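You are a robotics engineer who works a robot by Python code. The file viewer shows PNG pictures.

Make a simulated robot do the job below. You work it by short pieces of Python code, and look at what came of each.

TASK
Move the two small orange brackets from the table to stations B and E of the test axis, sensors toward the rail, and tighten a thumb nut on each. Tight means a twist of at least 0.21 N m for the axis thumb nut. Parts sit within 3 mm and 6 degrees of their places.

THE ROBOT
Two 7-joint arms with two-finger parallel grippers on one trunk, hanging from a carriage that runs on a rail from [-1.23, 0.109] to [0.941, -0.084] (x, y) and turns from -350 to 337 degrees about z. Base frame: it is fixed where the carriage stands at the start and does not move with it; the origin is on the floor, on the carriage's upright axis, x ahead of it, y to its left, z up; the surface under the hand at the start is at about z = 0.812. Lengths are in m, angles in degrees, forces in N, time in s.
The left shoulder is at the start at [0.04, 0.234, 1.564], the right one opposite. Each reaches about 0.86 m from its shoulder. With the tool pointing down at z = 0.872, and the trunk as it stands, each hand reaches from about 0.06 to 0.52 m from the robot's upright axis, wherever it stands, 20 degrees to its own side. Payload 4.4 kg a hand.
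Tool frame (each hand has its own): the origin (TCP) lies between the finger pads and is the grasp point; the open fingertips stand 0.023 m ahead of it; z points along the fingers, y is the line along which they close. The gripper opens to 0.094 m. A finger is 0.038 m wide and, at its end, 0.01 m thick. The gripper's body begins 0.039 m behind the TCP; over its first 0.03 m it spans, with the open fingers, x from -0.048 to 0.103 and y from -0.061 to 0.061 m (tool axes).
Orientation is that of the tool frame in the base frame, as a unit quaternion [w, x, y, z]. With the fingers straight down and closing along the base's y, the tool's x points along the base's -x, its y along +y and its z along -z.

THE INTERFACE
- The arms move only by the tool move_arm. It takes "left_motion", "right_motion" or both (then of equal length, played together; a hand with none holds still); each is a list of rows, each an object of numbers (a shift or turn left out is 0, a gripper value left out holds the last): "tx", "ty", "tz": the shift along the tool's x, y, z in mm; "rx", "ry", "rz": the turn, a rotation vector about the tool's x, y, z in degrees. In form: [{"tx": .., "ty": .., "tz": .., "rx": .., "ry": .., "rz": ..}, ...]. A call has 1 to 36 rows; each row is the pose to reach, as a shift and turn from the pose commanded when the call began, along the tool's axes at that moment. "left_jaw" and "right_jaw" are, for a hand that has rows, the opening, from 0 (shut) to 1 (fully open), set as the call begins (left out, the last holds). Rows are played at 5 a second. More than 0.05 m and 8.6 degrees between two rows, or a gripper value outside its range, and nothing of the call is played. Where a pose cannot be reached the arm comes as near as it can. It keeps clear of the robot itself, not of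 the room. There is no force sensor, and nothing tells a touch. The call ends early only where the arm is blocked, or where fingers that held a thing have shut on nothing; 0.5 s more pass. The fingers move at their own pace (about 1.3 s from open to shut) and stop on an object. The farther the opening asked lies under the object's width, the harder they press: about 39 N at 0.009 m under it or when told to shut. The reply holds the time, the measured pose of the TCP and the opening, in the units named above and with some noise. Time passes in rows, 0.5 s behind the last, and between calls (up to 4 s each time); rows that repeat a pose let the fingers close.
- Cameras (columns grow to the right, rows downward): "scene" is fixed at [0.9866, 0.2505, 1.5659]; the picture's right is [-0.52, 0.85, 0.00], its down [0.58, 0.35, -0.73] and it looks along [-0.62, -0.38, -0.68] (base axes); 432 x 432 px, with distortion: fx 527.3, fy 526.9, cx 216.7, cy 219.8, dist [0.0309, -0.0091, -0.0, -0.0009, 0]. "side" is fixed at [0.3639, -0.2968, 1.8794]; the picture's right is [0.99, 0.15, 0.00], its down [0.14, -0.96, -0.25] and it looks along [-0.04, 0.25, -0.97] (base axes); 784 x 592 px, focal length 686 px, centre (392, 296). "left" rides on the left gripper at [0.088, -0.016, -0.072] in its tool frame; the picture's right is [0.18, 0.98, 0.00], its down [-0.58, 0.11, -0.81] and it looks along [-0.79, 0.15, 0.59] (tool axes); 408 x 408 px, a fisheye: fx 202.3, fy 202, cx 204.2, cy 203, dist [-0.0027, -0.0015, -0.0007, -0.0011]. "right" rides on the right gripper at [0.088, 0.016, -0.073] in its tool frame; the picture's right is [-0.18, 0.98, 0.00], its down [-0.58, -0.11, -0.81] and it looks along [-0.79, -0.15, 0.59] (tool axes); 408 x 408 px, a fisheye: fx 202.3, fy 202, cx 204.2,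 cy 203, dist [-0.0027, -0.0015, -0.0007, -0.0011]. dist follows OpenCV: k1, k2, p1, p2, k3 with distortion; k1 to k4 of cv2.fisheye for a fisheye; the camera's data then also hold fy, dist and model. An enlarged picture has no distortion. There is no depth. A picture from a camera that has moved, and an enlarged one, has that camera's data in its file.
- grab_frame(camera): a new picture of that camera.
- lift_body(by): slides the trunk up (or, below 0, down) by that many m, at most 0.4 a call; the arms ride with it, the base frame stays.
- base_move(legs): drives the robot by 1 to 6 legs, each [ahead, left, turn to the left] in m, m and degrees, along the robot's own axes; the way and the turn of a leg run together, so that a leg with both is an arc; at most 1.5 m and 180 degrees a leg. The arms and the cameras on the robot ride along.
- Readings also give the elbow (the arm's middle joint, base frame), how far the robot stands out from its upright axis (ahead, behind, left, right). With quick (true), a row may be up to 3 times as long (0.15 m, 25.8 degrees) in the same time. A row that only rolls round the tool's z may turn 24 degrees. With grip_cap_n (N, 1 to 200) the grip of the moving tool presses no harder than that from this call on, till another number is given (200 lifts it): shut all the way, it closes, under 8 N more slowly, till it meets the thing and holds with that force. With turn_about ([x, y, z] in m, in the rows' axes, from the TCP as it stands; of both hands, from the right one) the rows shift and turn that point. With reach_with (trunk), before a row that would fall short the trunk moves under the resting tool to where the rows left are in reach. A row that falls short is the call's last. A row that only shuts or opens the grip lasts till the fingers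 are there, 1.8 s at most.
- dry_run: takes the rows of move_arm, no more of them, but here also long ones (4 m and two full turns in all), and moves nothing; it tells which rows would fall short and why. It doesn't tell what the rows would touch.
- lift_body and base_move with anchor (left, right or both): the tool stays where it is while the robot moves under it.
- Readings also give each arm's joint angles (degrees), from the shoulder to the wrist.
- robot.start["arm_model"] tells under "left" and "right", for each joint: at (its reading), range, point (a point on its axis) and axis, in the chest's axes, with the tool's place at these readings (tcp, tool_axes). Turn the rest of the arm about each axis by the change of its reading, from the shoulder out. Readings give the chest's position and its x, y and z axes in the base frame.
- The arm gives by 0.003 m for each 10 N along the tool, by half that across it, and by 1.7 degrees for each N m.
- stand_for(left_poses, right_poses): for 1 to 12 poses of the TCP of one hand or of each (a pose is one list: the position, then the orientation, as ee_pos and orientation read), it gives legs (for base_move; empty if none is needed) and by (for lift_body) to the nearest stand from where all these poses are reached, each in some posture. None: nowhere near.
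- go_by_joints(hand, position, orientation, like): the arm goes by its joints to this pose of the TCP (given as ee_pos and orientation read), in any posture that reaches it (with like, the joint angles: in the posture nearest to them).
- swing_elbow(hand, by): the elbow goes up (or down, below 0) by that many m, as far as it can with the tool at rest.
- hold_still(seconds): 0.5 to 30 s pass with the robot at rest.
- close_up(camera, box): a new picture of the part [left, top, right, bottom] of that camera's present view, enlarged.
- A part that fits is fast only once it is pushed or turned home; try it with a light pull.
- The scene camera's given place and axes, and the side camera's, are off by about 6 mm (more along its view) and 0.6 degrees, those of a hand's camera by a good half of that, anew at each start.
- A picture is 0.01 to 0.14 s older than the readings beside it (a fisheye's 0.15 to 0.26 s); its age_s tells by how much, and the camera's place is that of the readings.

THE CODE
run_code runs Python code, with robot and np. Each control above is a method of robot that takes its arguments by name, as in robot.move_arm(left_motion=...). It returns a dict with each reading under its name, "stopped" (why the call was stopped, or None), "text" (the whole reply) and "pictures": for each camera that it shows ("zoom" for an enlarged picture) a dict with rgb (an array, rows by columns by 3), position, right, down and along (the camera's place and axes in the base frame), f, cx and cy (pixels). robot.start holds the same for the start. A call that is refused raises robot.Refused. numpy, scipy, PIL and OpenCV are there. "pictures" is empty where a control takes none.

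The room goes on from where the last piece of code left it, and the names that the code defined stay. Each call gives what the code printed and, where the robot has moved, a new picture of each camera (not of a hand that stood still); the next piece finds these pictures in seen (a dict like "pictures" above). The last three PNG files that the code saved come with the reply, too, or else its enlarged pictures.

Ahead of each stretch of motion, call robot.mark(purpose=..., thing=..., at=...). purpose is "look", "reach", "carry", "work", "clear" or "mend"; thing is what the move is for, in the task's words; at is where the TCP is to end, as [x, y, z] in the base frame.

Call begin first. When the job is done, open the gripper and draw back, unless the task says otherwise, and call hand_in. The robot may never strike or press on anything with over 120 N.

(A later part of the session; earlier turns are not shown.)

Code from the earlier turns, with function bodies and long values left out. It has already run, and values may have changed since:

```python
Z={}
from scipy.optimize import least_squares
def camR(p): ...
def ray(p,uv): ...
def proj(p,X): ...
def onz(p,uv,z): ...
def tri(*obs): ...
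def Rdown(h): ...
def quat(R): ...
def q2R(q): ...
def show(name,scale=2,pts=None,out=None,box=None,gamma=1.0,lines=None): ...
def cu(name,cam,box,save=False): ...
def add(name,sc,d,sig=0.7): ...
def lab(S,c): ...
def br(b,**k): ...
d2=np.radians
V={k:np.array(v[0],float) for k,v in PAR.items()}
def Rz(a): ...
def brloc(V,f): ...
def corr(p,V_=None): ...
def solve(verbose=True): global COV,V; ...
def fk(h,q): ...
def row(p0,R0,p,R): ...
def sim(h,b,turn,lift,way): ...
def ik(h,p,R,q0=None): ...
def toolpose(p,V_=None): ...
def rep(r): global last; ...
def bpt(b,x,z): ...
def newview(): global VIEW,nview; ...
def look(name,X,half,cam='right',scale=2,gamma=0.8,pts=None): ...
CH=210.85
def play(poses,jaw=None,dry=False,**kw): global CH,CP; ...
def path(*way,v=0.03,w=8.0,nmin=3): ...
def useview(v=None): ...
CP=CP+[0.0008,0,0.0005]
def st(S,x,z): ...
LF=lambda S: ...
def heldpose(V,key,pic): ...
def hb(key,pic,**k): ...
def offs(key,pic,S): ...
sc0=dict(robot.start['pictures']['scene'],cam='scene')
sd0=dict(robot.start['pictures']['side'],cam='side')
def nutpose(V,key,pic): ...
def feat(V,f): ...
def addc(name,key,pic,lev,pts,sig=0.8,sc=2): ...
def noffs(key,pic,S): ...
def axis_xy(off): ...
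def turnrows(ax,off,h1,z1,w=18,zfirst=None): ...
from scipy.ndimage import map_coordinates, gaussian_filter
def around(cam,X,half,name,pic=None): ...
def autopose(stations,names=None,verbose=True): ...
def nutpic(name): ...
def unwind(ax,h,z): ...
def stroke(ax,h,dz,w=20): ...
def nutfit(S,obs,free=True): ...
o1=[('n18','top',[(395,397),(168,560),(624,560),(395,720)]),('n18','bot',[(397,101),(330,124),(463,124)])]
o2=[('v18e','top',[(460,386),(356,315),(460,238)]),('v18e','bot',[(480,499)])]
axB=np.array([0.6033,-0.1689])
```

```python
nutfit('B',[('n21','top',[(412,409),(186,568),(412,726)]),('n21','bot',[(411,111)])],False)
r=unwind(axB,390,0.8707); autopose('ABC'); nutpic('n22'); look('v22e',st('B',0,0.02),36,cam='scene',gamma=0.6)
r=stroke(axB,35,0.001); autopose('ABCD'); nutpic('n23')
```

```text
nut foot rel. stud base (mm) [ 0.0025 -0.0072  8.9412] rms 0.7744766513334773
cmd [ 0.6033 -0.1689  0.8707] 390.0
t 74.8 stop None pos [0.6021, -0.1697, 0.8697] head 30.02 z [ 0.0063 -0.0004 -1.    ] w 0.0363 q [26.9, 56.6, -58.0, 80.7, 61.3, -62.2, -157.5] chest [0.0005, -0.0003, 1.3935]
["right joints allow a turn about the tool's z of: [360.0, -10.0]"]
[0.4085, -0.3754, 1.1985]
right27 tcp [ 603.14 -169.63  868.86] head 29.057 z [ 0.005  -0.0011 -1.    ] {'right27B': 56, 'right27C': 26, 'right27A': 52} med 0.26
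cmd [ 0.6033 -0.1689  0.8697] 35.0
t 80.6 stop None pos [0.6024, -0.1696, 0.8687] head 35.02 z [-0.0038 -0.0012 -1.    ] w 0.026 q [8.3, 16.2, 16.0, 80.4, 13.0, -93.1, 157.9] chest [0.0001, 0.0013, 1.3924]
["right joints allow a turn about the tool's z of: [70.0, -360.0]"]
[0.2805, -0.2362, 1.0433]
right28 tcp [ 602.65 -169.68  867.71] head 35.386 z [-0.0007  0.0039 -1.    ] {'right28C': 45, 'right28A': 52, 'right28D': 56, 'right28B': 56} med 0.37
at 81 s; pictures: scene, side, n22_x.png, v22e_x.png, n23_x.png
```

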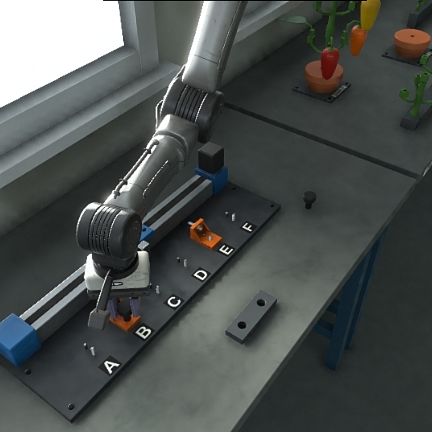

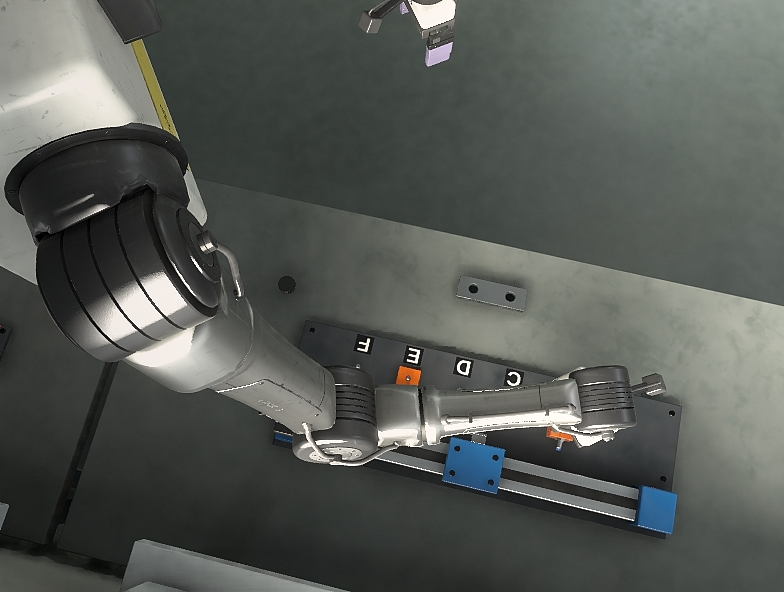

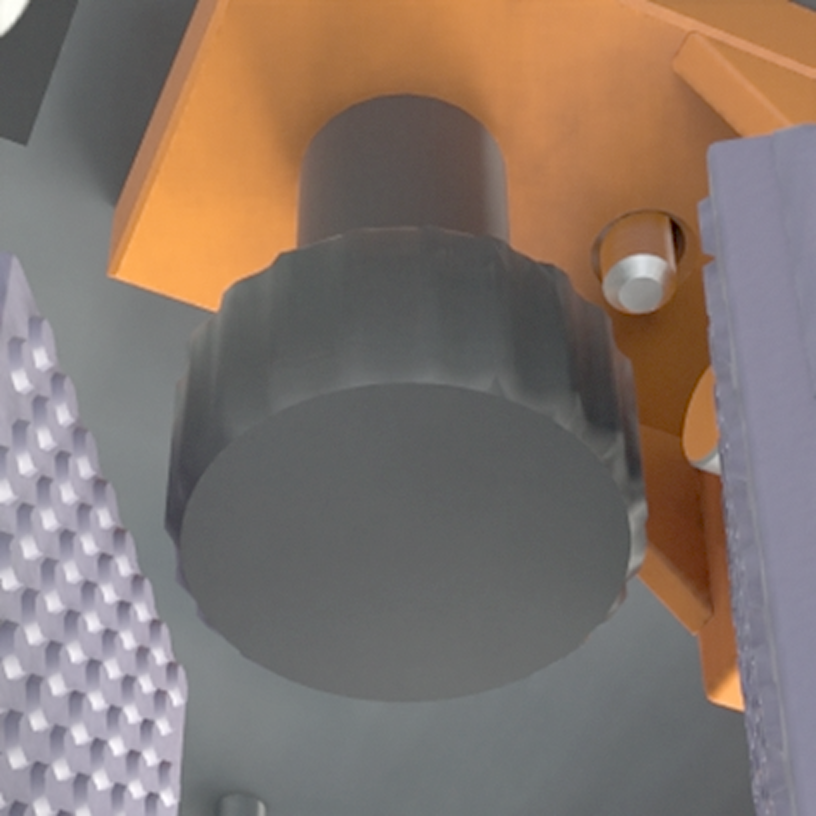

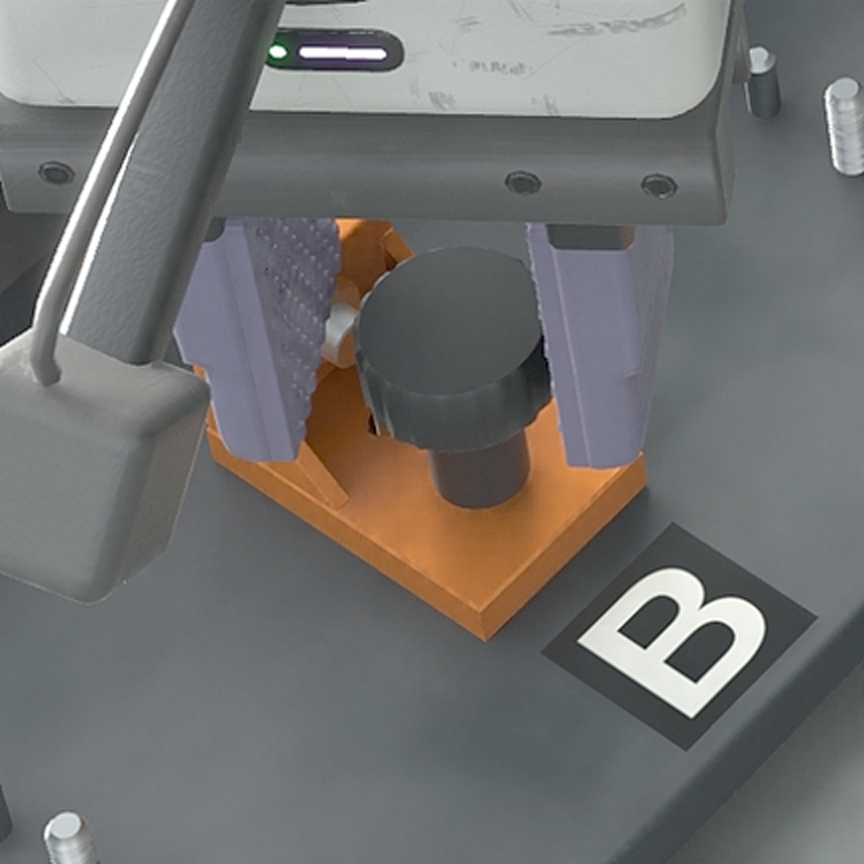

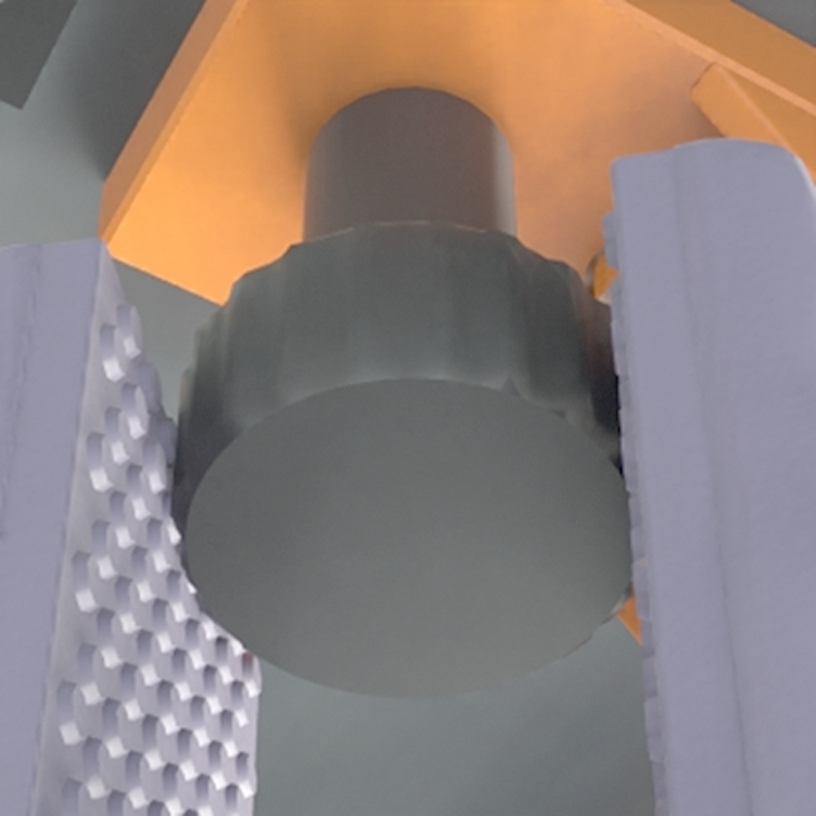

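```python
nutfit('B',[('n23','top',[(412,378),(188,538),(412,697)]),('n23','bot',[(411,87)])],False)
nutfit('B',[('v22e','top',[(460,395),(358,324),(460,246)]),('v22e','bot',[(480,508)])],False)
def ridge(name,S,foot,Ns=(18,),draw=False):
    p=corr(name); tp,Rt=toolpose(name); c=feat(V,('studb',S))+[0,0,foot+0.0222]
    th=d2(np.arange(-50,71,1.0)); dirs=np.outer(np.cos(th),Rt[:,0])+np.outer(np.sin(th),Rt[:,1]); dirs[:,2]=0
    rr=np.arange(0.0115,0.0155,0.00002); im=Z[name]['rgb'].astype(float); im=np.log(im+8); ch=gaussian_filter(im[...,0]-im[...,1],0.8)
    e=[]
    for dd in dirs:
        uv=proj(p,c+rr[:,None]*dd)-0.5; g=map_coordinates(ch,[uv[:,1],uv[:,0]],order=1); e.append(rr[gaussian_filter(np.gradient(g),3).argmax()])
    e=np.array(e); out=[]
    for N in Ns:
        A=np.c_[np.ones_like(th),np.cos(th),np.sin(th),np.cos(N*th),np.sin(N*th)]
        x=least_squares(lambda x:A@x-e*1000,[13,0,0,0,0],loss='soft_l1',f_scale=0.1).x
        out.append((N,round(float(np.hypot(x[3],x[4])),3),round(float(np.degrees(np.arctan2(x[4],x[3]))/N),2)))
    if draw: show(name,2,gamma=.55,pts=proj(p,c+e[:,None]*dirs)-.5,out='rid')
    return out
print(ridge('n23','B',0.0081,range(14,25),True))
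for n,f in [('n18',.0111),('n19',.0101),('n20',.0101),('n21',.0091),('n22',.0091),('n23',.0081)]: print(n,ridge(n,'B',f))
```

```text
nut foot rel. stud base (mm) [ 0.0024 -0.007   7.8748] rms 0.7158118653382736
nut foot rel. stud base (mm) [ 0.0011 -0.0009  9.4588] rms 0.4381577134109781
[(14, 0.033, 5.52), (15, 0.15, 8.77), (16, 0.182, 9.08), (17, 0.066, 9.41), (18, 0.061, -1.7), (19, 0.153, -0.46), (20, 0.169, -0.23), (21, 0.148, -0.26), (22, 0.1, -0.23), (23, 0.08, 0.08), (24, 0.079, 1.15)]
n18 [(18, 0.142, 8.95)]
n19 [(18, 0.036, -7.03)]
n20 [(18, 0.106, -6.37)]
n21 [(18, 0.114, -4.68)]
n22 [(18, 0.14, 8.23)]
n23 [(18, 0.061, -1.7)]
at 81 s; pictures: rid.png
```

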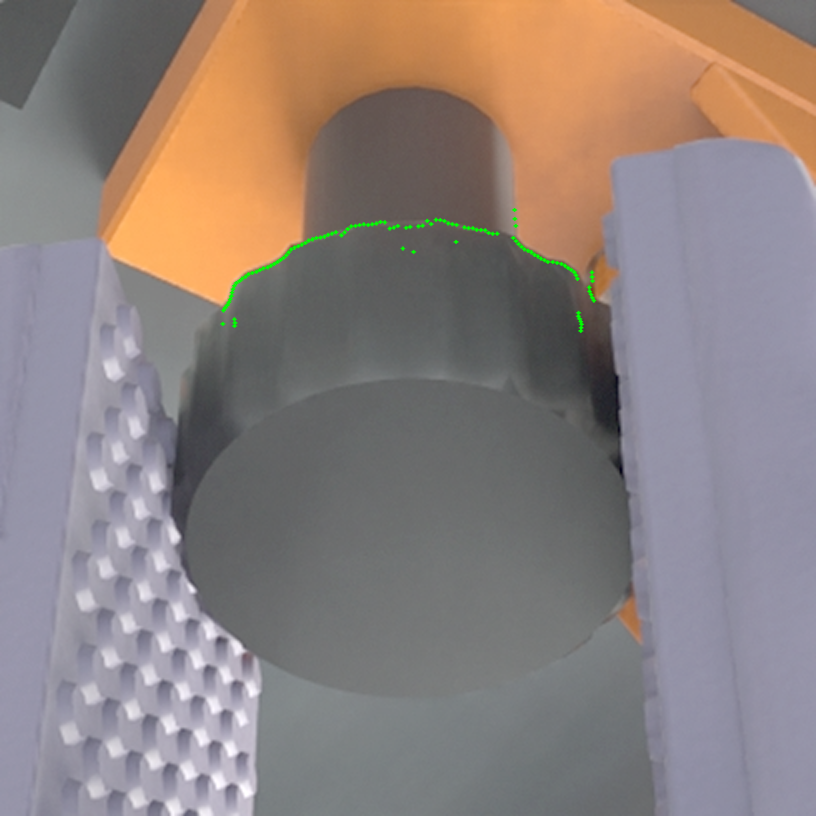

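```python
r=unwind(axB,290,0.8705); nutpic('n24')
r=stroke(axB,191,0.0002,w=14); autopose('ABC'); nutpic('n25'); look('v25e',st('B',0,0.02),36,cam='scene',gamma=0.6)
```

```text
cmd [ 0.6033 -0.1689  0.8705] 290.0
t 84.5 stop None pos [0.6017, -0.1696, 0.8707] head -69.80 z [ 0.0021 -0.0039 -1.    ] w 0.0359 q [17.4, 51.8, -40.7, 80.7, 54.6, -69.3, -62.4] chest [-0.0002, 0.001, 1.3919]
["right joints allow a turn about the tool's z of: [330.0, -110.0]"]
[0.38, -0.3713, 1.1626]
cmd [ 0.6033 -0.1689  0.8703] 191.0
t 87.9 stop None pos [0.6029, -0.1693, 0.8687] head -168.64 z [ 0.0022 -0.0018 -1.    ] w 0.0265 q [9.6, 42.8, -21.1, 80.5, 44.3, -78.3, 28.4] chest [-0.0001, 0.0013, 1.3919]
["right joints allow a turn about the tool's z of: [230.0, -210.0]"]
[0.3465, -0.3527, 1.1176]
right30 tcp [ 603.12 -168.11  868.78] head 191.601 z [-0.0038 -0.0167 -0.9999] {'right30A': 26, 'right30B': 40, 'right30C': 56} med 0.21
at 88 s; pictures: scene, right, side, n24_x.png, n25_x.png, v25e_x.png
```

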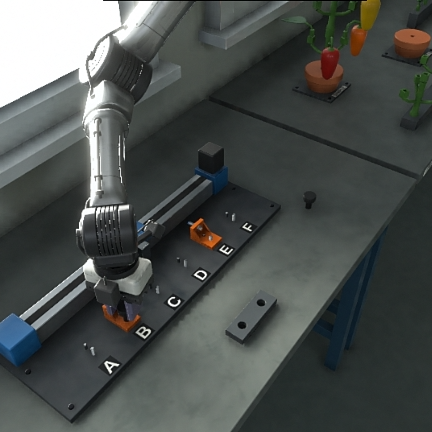

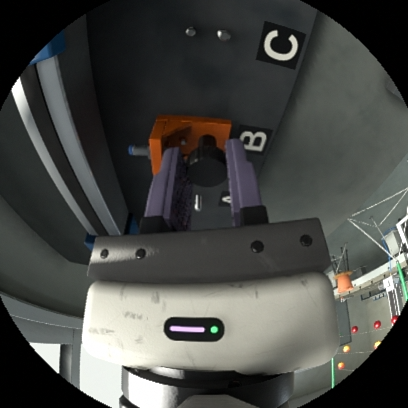

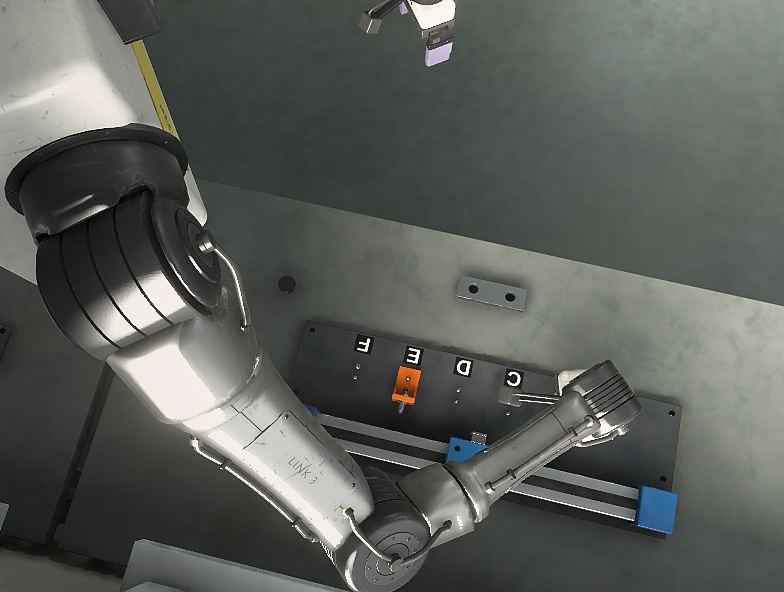

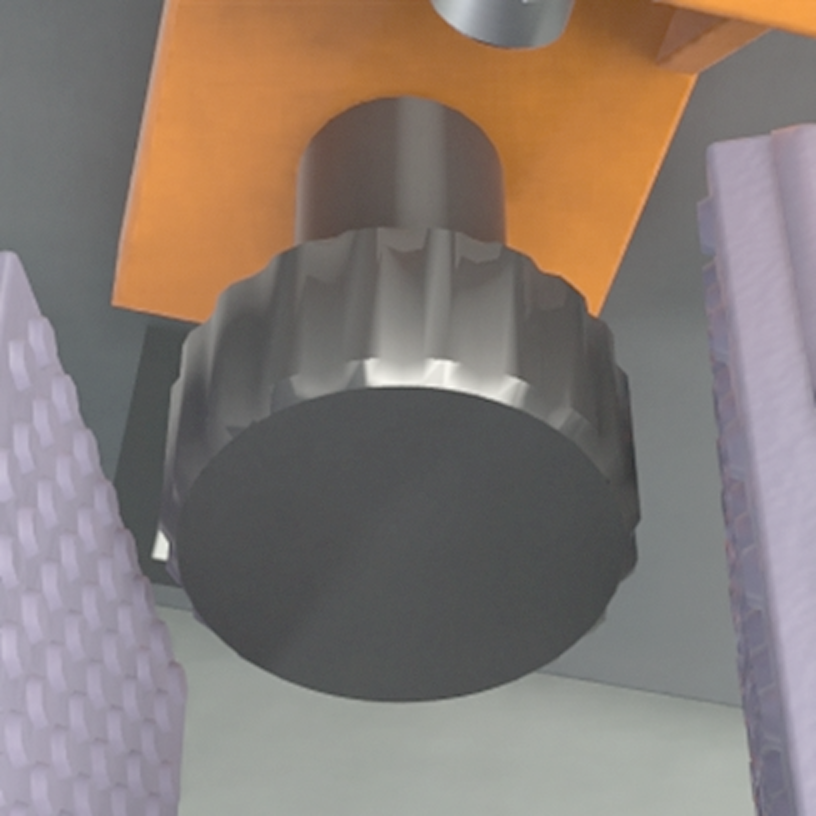

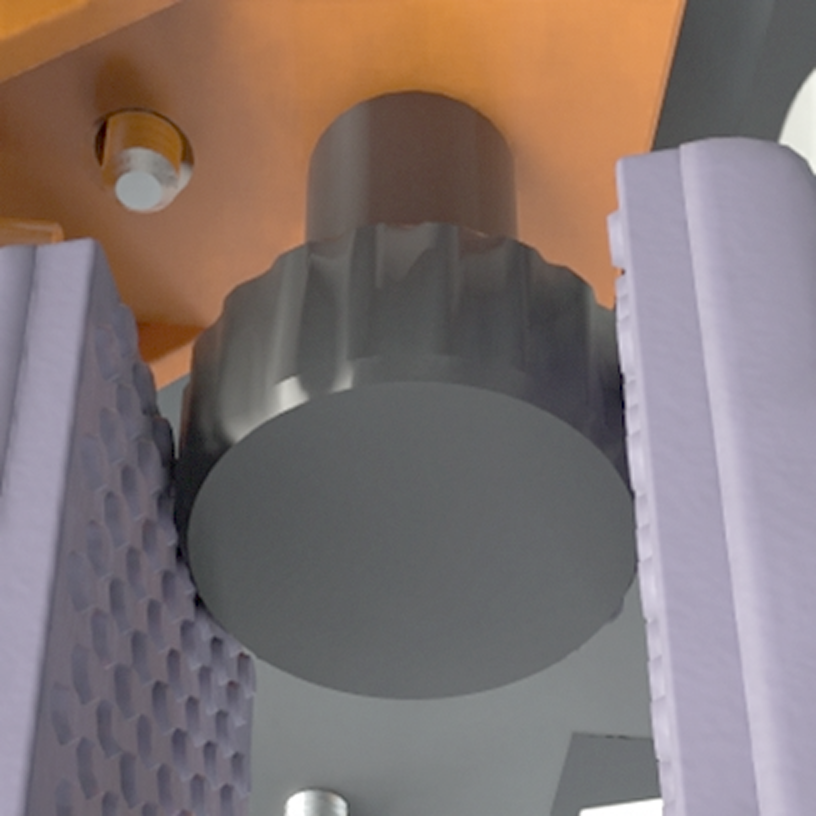

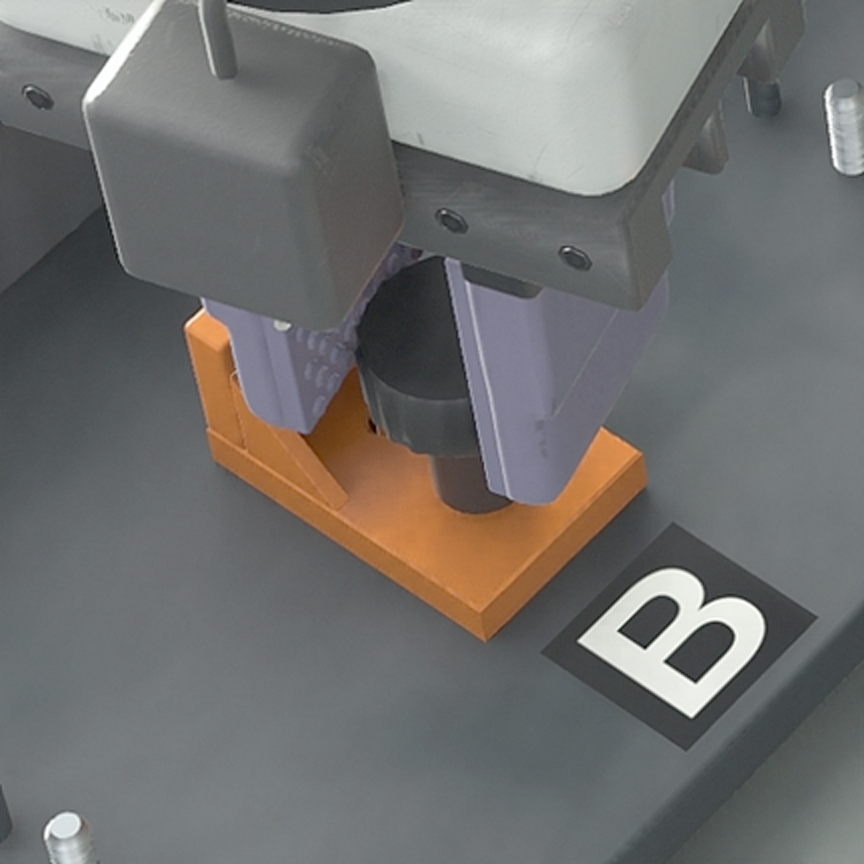

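```python
def more(ax,dh,w=12):
    h=CH-dh; pp=turnrows(ax,0,h+2.0,CP[2],w=w); pp+=[[*pp[-1][:3],h+0.3],[*pp[-1][:3],h]]
    return play(pp)
r=more(axB,63); autopose('ABC'); nutpic('n26'); look('v26e',st('B',0,0.02),36,cam='scene',gamma=0.6)
```

```text
cmd [ 0.6033 -0.1689  0.8703] 128.0
t 89.9 stop None pos [0.6034, -0.1697, 0.869] head 128.66 z [-0.0027 -0.0009 -1.    ] w 0.026 q [7.0, 33.8, -7.2, 80.1, 34.6, -84.9, 82.6] chest [-0.0002, 0.001, 1.3928]
["right joints allow a turn about the tool's z of: [170.0, -280.0]"]
right31 tcp [ 603.35 -170.11  868.05] head 129.078 z [-0.0015  0.0096 -1.    ] {'right31B': 47, 'right31C': 56, 'right31A': 56} med 0.25
at 90 s; pictures: scene, right, side, n26_x.png, v26e_x.png
```

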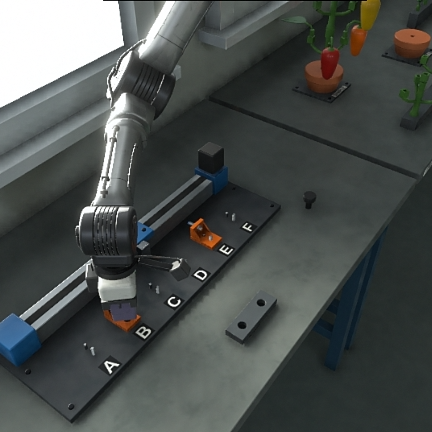

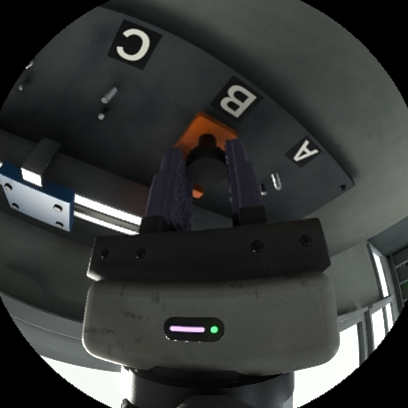

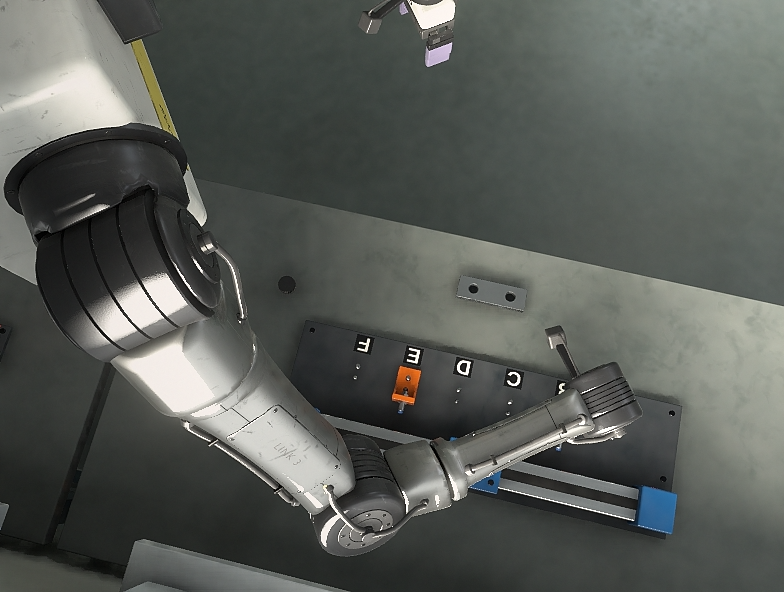

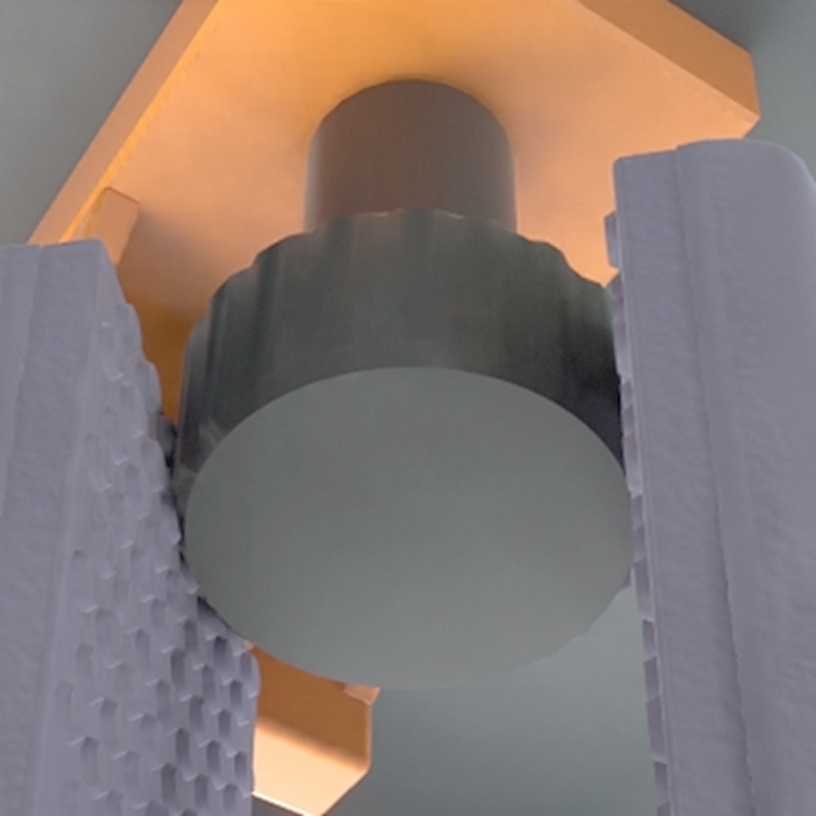

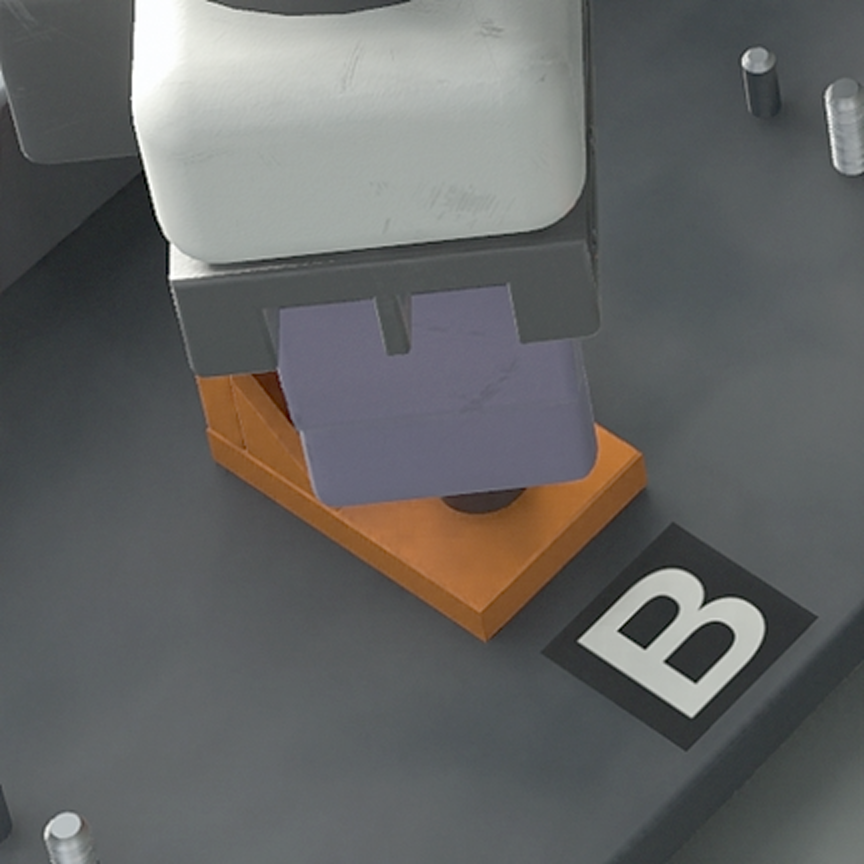

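```python
h=CH-9
r=play([[*CP,h+x] for x in (6,3,0.5,0)]); autopose('ABC'); nutpic('n27')
print(ridge('n26','B',.008,(20,)),ridge('n27','B',.008,(20,)))
```

```text
cmd [ 0.6033 -0.1689  0.8703] 119.0
t 90.9 stop None pos [0.603, -0.1705, 0.8703] head 119.90 z [-0.0003 -0.0045 -1.    ] w 0.0264 q [6.7, 32.3, -5.1, 80.2, 32.5, -85.8, 90.0] chest [-0.0002, 0.001, 1.3928]
["right joints allow a turn about the tool's z of: [160.0, -290.0]"]
right32 tcp [ 603.43 -170.65  867.86] head 120.551 z [ 0.0017  0.0091 -1.    ] {'right32B': 50, 'right32C': 56, 'right32A': 56} med 0.26
[(20, 0.199, -6.95)] [(20, 0.149, 3.13)]
at 91 s; pictures: scene, right, side, n27_x.png
```

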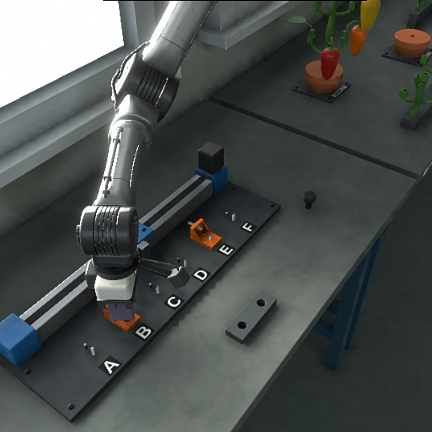

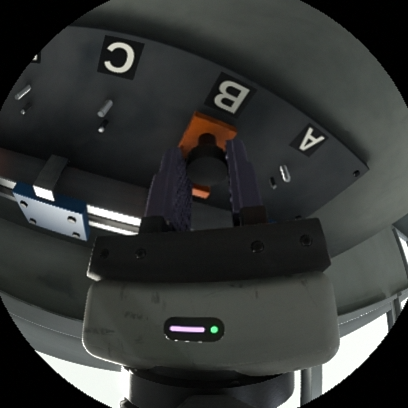

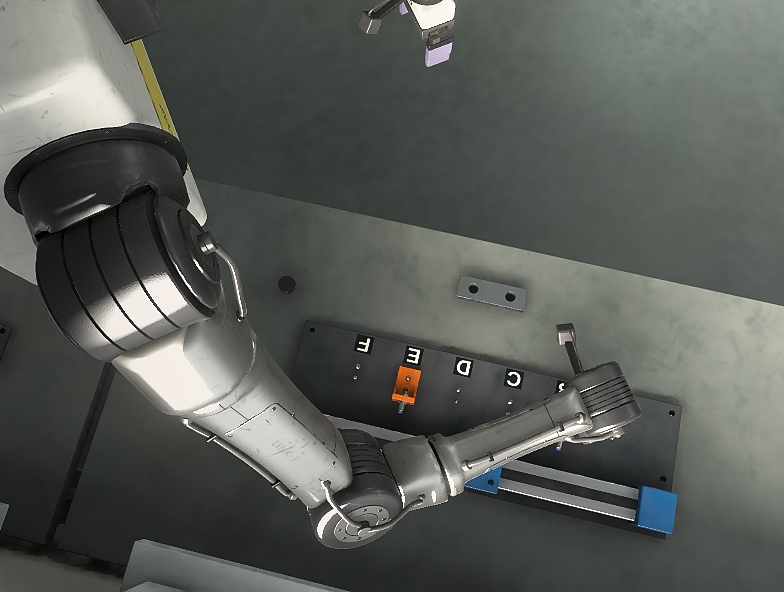

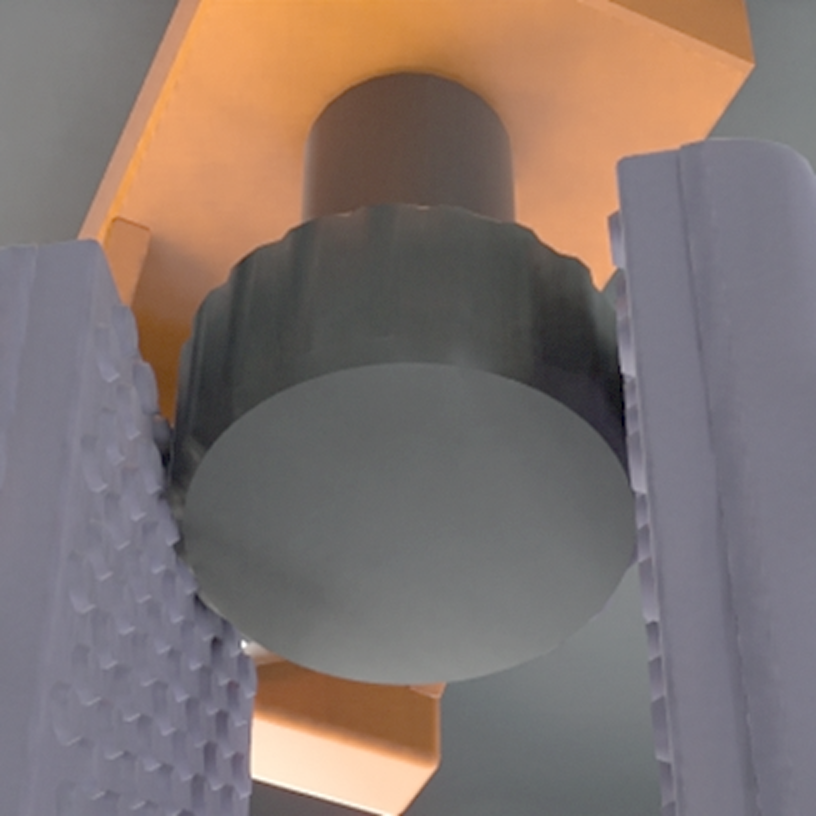

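```python
robot.mark(purpose='clear',thing='thumb nut at station B',at=[*map(float,axB),0.90])
r=play([[*CP,CH]],jaw=0.48); autopose('ABC'); nutpic('n28'); print(ridge('n28','B',.008,(20,)))
n2=feat(V,('nut','n2')); look('v28e',n2-[0,0,.015],36,cam='scene',gamma=.6,pts=[n2])
```

```text
cmd [ 0.6033 -0.1689  0.8703] 119.0
t 91.7 stop None pos [0.603, -0.1705, 0.8703] head 119.07 z [ 0.0007 -0.0027 -1.    ] w 0.0457 q [6.7, 32.1, -4.9, 80.2, 32.4, -85.9, 90.7] chest [-0.0002, 0.001, 1.3928]
["right joints allow a turn about the tool's z of: [160.0, -290.0]"]
right33 tcp [ 603.44 -170.64  867.89] head 119.235 z [ 0.0011  0.0084 -1.    ] {'right33B': 49, 'right33A': 56, 'right33C': 56} med 0.27
[(20, 0.136, 1.95)]
at 92 s; pictures: scene, right, side, n28_x.png, v28e_x.png
```

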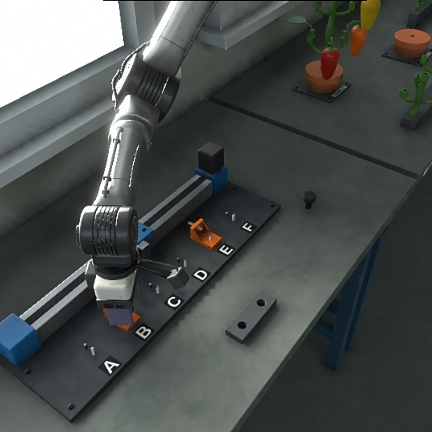

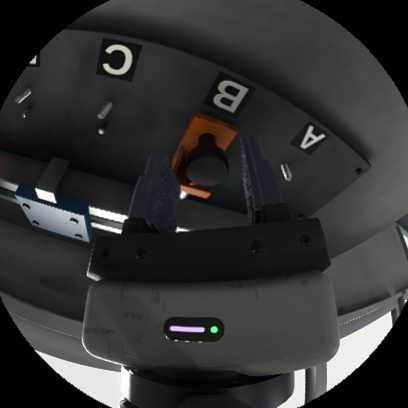

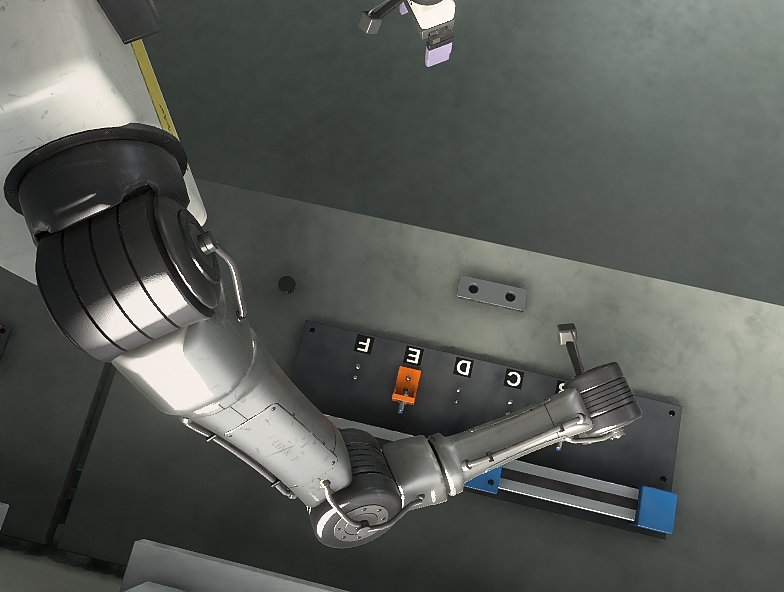

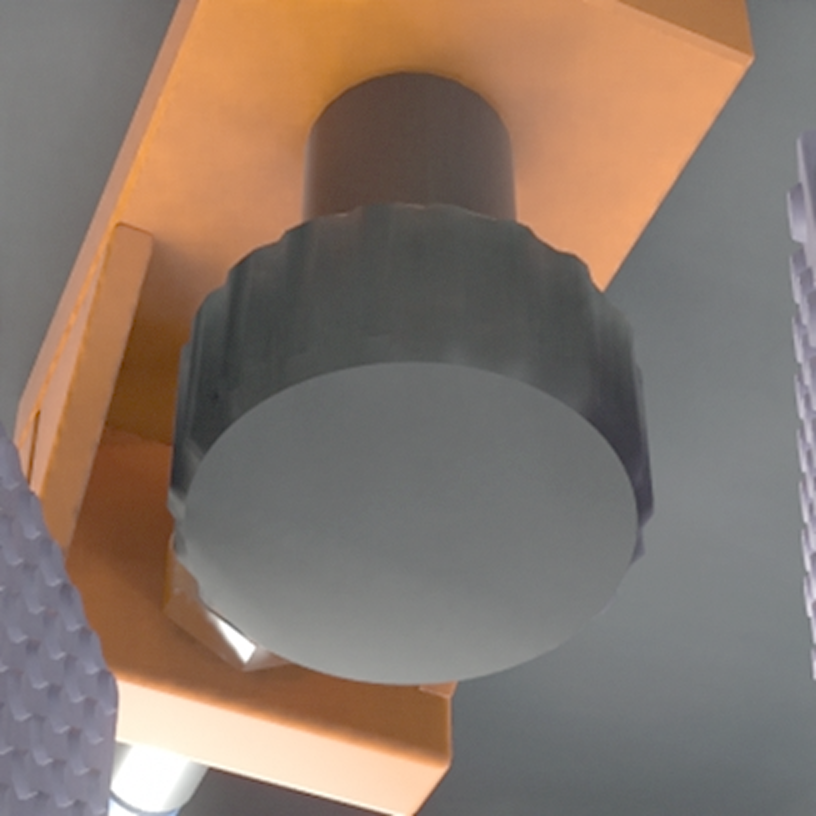

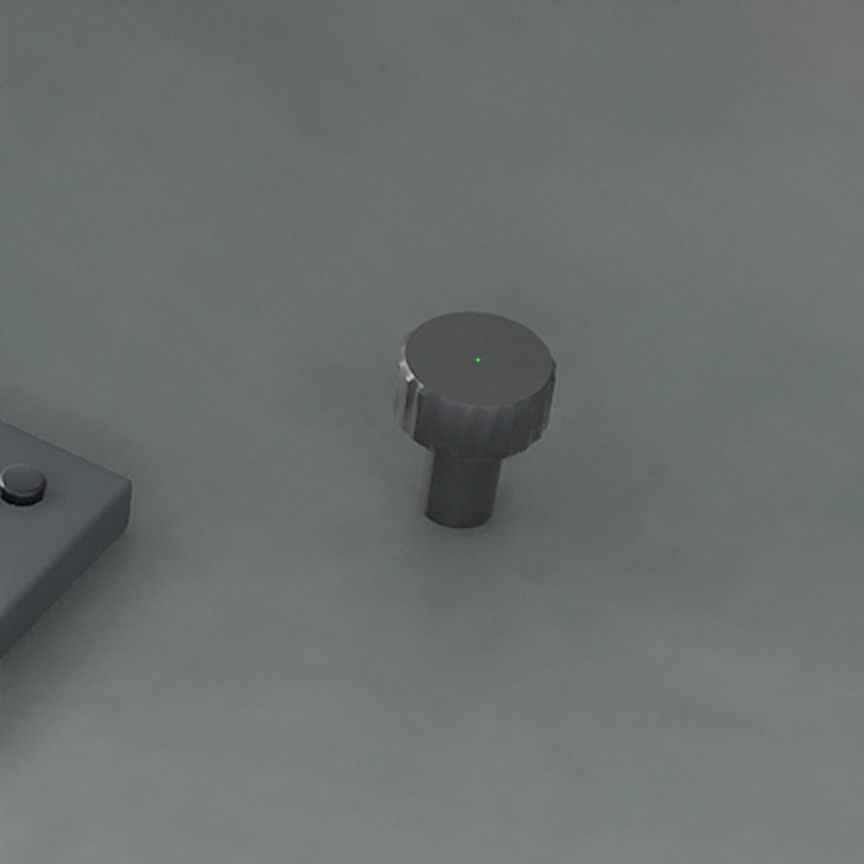

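```python
s0=corr(sc0)
print('table back',onz(s0,(210,97),.8),onz(s0,(0,222),.8))
print('sill front',onz(s0,(181,66),.988),onz(s0,(0,170),.988),'sill/frame',onz(s0,(158,68),.988),onz(s0,(140,77),.988),onz(s0,(100,96),.988),onz(s0,(166,61),.988))
sh=Rz(d2(30.87))@[0.04,-0.2344,0]+[0,0,1.393]
for nm,w in [('E',[0.364,-0.149,1.032]),('mid',[0.28,-0.08,1.06]),('n2',[0.153,-0.031,1.01])]:
    w=np.array(w); D=np.linalg.norm(w-sh); u=(w-sh)/D; a_=(0.376**2-0.327**2+D*D)/(2*D); rad=np.sqrt(0.376**2-a_**2)
    e1=np.array([0,0,-1.])+u*u[2]; e1/=np.linalg.norm(e1); e2=np.cross(e1,u); print(nm)
    for ph in range(0,160,20):
        el=sh+u*a_+rad*(np.cos(d2(ph))*e1+np.sin(d2(ph))*e2); ys=-0.4186-0.087*(el[0]-0.057)
        print(ph,el,'to sill edge %.3f'%np.hypot(max(0,el[1]-ys),el[2]-0.988),'beyond edge %.3f'%(ys-el[1]))
cu('win','scene',[60,0,260,200]); show('win',2,gamma=.8)
cu('win2','side',[60,392,325,592]); show('win2',1,gamma=.8)
```

```text
table back [-0.1347 -0.4629  0.8   ] [ 0.535  -0.5669  0.8   ]
sill front [ 0.0577 -0.4193  0.988 ] [ 0.5528 -0.4704  0.988 ] sill/frame [ 0.0935 -0.4593  0.988 ] [ 0.1495 -0.4685  0.988 ] [ 0.2612 -0.49    0.988 ] [ 0.0552 -0.4638  0.988 ]
E
0 [ 0.0407 -0.1979  1.0351] to sill edge 0.224 beyond edge -0.219
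20 [ 0.0695 -0.2906  1.0436] to sill edge 0.141 beyond edge -0.129
40 [ 0.1236 -0.3677  1.0683] to sill edge 0.098 beyond edge -0.057
60 [ 0.1966 -0.42    1.106 ] to sill edge 0.119 beyond edge -0.011
80 [ 0.2797 -0.4411  1.1524] to sill edge 0.164 beyond edge 0.003
100 [ 0.3627 -0.4285  1.2016] to sill edge 0.214 beyond edge -0.017
120 [ 0.4358 -0.3838  1.248 ] to sill edge 0.269 beyond edge -0.068
140 [ 0.4901 -0.3123  1.2857] to sill edge 0.331 beyond edge -0.144
mid
0 [ 0.025  -0.2847  1.0557] to sill edge 0.148 beyond edge -0.131
20 [ 0.101  -0.3536  1.0635] to sill edge 0.102 beyond edge -0.069
40 [ 0.1929 -0.3941  1.0859] to sill edge 0.104 beyond edge -0.036
60 [ 0.2897 -0.4013  1.1201] to sill edge 0.137 beyond edge -0.038
80 [ 0.3796 -0.3742  1.1622] to sill edge 0.189 beyond edge -0.072
100 [ 0.4519 -0.3162  1.2069] to sill edge 0.258 beyond edge -0.137
120 [ 0.4978 -0.2342  1.249 ] to sill edge 0.343 beyond edge -0.223
140 [ 0.5117 -0.1382  1.2833] to sill edge 0.435 beyond edge -0.320
n2
0 [ 0.1565 -0.3542  1.0595] to sill edge 0.102 beyond edge -0.073
20 [ 0.2531 -0.3373  1.0657] to sill edge 0.125 beyond edge -0.098
40 [ 0.3377 -0.2906  1.0836] to sill edge 0.180 beyond edge -0.152
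60 [ 0.4002 -0.2198  1.111 ] to sill edge 0.260 beyond edge -0.229
80 [ 0.4329 -0.1334  1.1446] to sill edge 0.354 beyond edge -0.318
100 [ 0.4319 -0.0418  1.1804] to sill edge 0.452 beyond edge -0.409
120 [0.3974 0.0438 1.214 ] to sill edge 0.541 beyond edge -0.492
140 [0.3334 0.1133 1.2414] to sill edge 0.611 beyond edge -0.556
at 92 s; pictures: win_x.png, win2_x.png
```

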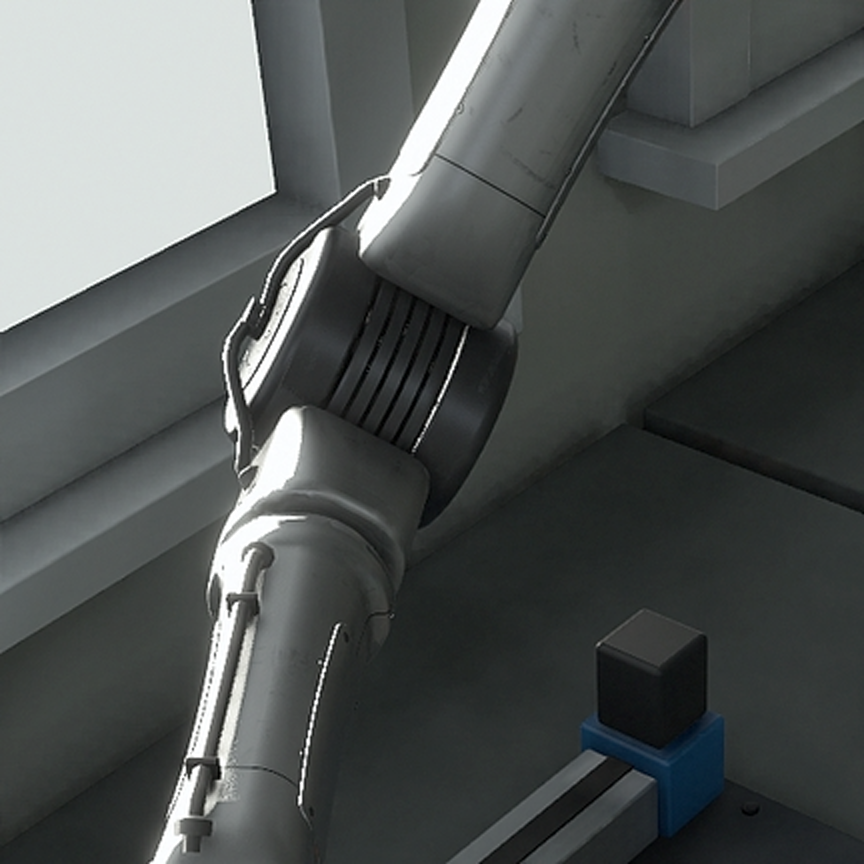

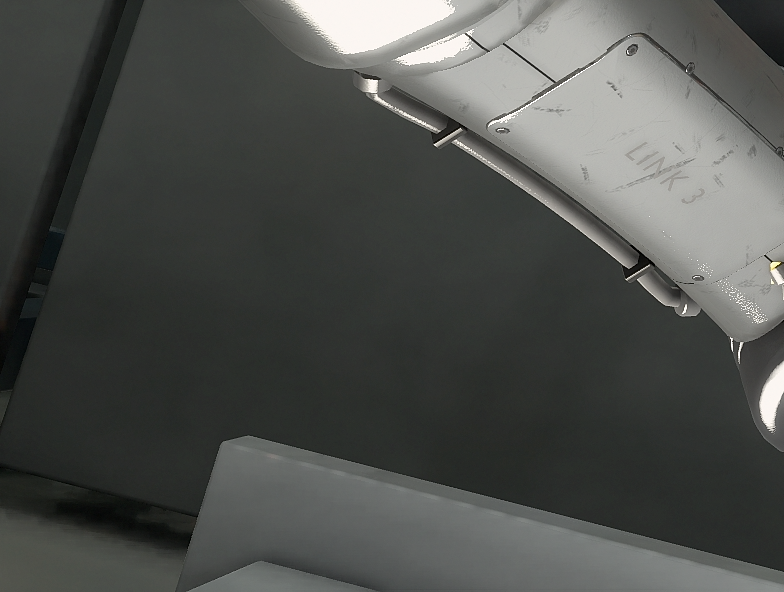

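```python
sN=corr(dict(seen['scene'],cam='scene'))
for uv in [(322,92),(338,95),(412,55),(412,120),(432,118),(416,177)]: print(uv,onz(sN,uv,.8))
cu('pl','scene',[280,0,432,152]); show('pl',2,gamma=.8)
p=robot.grab_frame(camera='left')['pictures']['left']; p['cam']='left'; Z['lf']=p; show('lf',2,gamma=.7)
p=robot.grab_frame(camera='right')['pictures']['right']; p['cam']='right'; Z['rf']=p
print(last['text'])
sdN=corr(dict(seen['side'],cam='side'))
print('chest corner',[onz(sdN,(207,218),z) for z in (1.0,1.1,1.2,1.3)])
print('chest corner start',[onz(corr(sd0),(40,208),z+.17) for z in (1.0,1.1,1.2,1.3)])
```

```text
(322, 92) [-0.3235 -0.2025  0.8   ]
(338, 95) [-0.331  -0.1569  0.8   ]
(412, 55) [-0.6835 -0.051   0.8   ]
(412, 120) [-0.3081  0.0603  0.8   ]
(432, 118) [-0.3447  0.1027  0.8   ]
(416, 177) [-0.0717  0.1395  0.8   ]
time: 91.7
left_ee_pos: [0.3124, 0.3914, 0.9365]
left_orientation: [0.001, -0.266, 0.964, 0.0]
left_gripper_width: 0.0942
left_joint angles: [27.9, 27.3, -47.5, 93.9, 38.4, -94.1, 43.3]
left_elbow: [-0.0095, 0.4488, 1.1022]
right_ee_pos: [0.603, -0.1705, 0.8703]
right_orientation: [0.001, 0.507, 0.862, -0.001]
right_gripper_width: 0.0457
right_joint angles: [6.7, 32.1, -4.9, 80.2, 32.4, -85.9, 90.7]
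right_elbow: [0.3128, -0.3133, 1.0783]
right joints allow a turn about the tool's z of: [160.0, -290.0]
trunk travel left (down, up): [-0.531, 0.239]
robot x, y, heading: [-0.0015, 0.0021, 31.0]
stands out: [0.525, 0.094, 0.469, 0.514]
chest position: [-0.0002, 0.001, 1.3928]
chest axes: [[0.8584, 0.513, 0.0], [-0.513, 0.8584, 0.0], [0.0, 0.0, 1.0]]
chest corner [array([0.0628, 0.0035, 1.    ]), array([ 0.0978, -0.0307,  1.1   ]), array([ 0.1327, -0.0648,  1.2   ]), array([ 0.1676, -0.099 ,  1.3   ])]
chest corner start [array([-0.0635, -0.0691,  1.17  ]), array([-0.0023, -0.1012,  1.27  ]), array([ 0.059 , -0.1333,  1.37  ]), array([ 0.1202, -0.1655,  1.47  ])]
at 92 s; pictures: pl_x.png, lf_x.png
```

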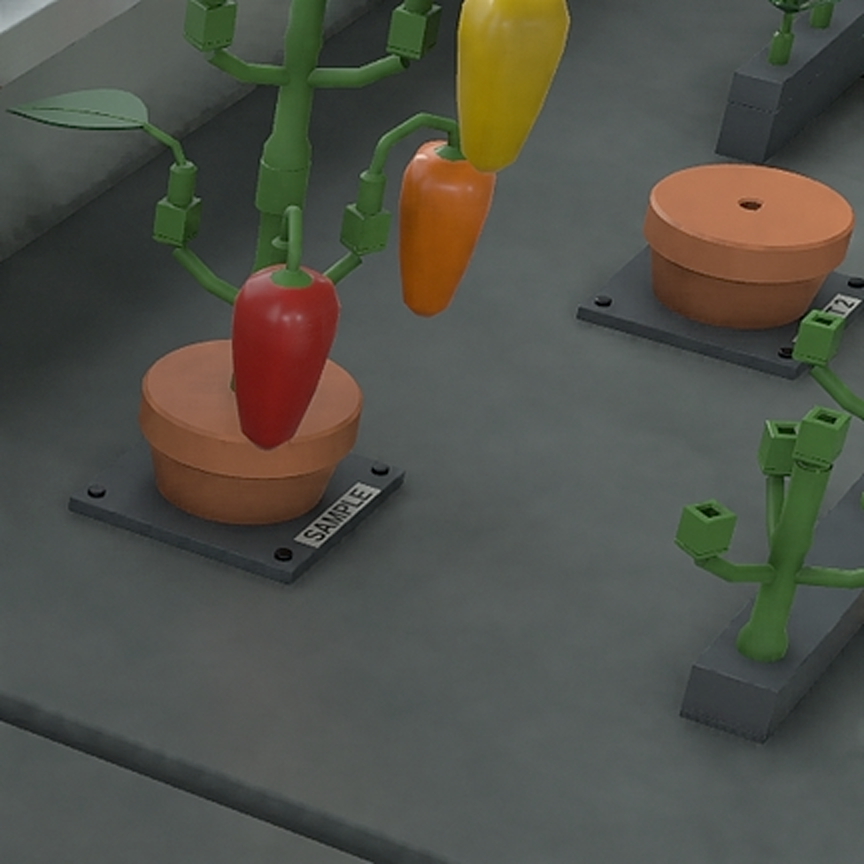

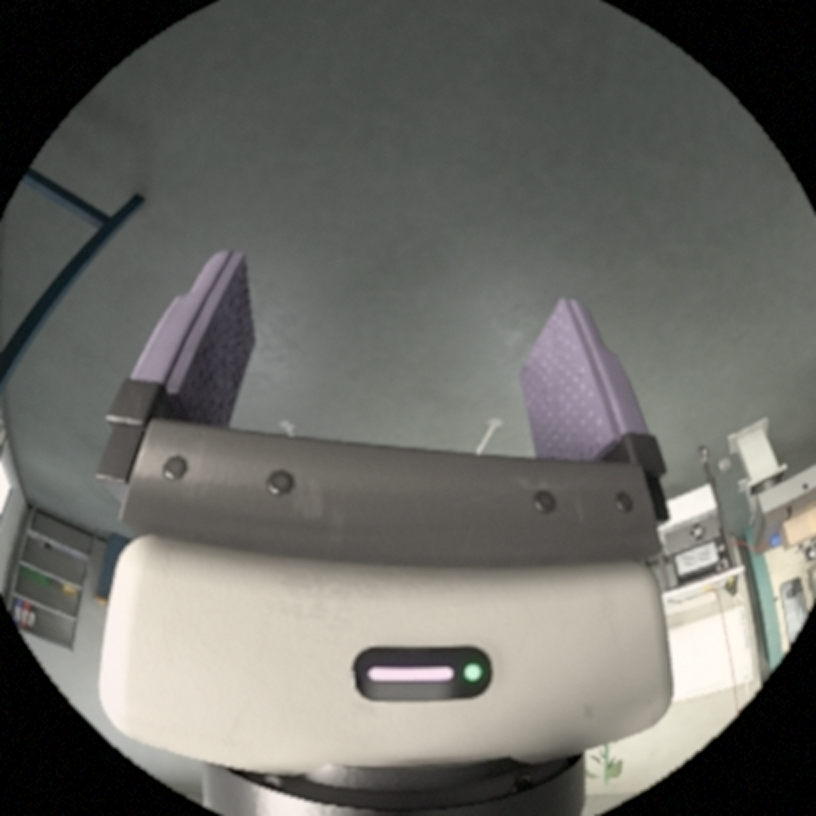

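```python
gn=n2+[0,0,0.014]; sE=st('E',0,0.06); L=0.18
for hN,hE in [(245,370),(250,390)]:
    w=[[0.38,-0.1,0.96,180],[*gn[:2],0.87,hN],[*gn,hN],[*gn[:2],0.9,hN],[*sE[:2],0.9,hE],[*sE,hE]]+[[*sE,hE-k*35] for k in range(1,11)]
    print(play([[a,b,c-L,h] for a,b,c,h in w],dry=True))
Rb=Rz(d2(30.87))
for p_,h in [(gn,245),(sE,390),(sE,200),(sE,45)]: print(ik('right',Rb.T@(p_-[0,0,1.393+L]),Rb.T@Rdown(h),[0,30,-20,80,20,-60,np.clip(240-h,-170,170)]))
```

```text
every row is in reach
every row is in reach
(array([-10.47  ,  18.5514, -59.0447,  78.3219,   0.3469, -57.1127,  26.4941]), np.float64(0.0018009302526902815))
(array([   0.4261,   39.9626,  -56.175 ,   79.1488,   29.1128,  -48.3763, -136.6893]), np.float64(0.008270584048424874))
(array([ -8.0865,  33.6451, -38.4557,  79.1412,  25.2753, -53.2385,  41.1619]), np.float64(0.0015200457856427657))
(array([-15.2972,  -1.8676,  15.9863,  79.1397,   2.7078, -63.9438, 148.7669]), np.float64(0.0004705592681820517))
at 92 s; pictures: scene, side
```

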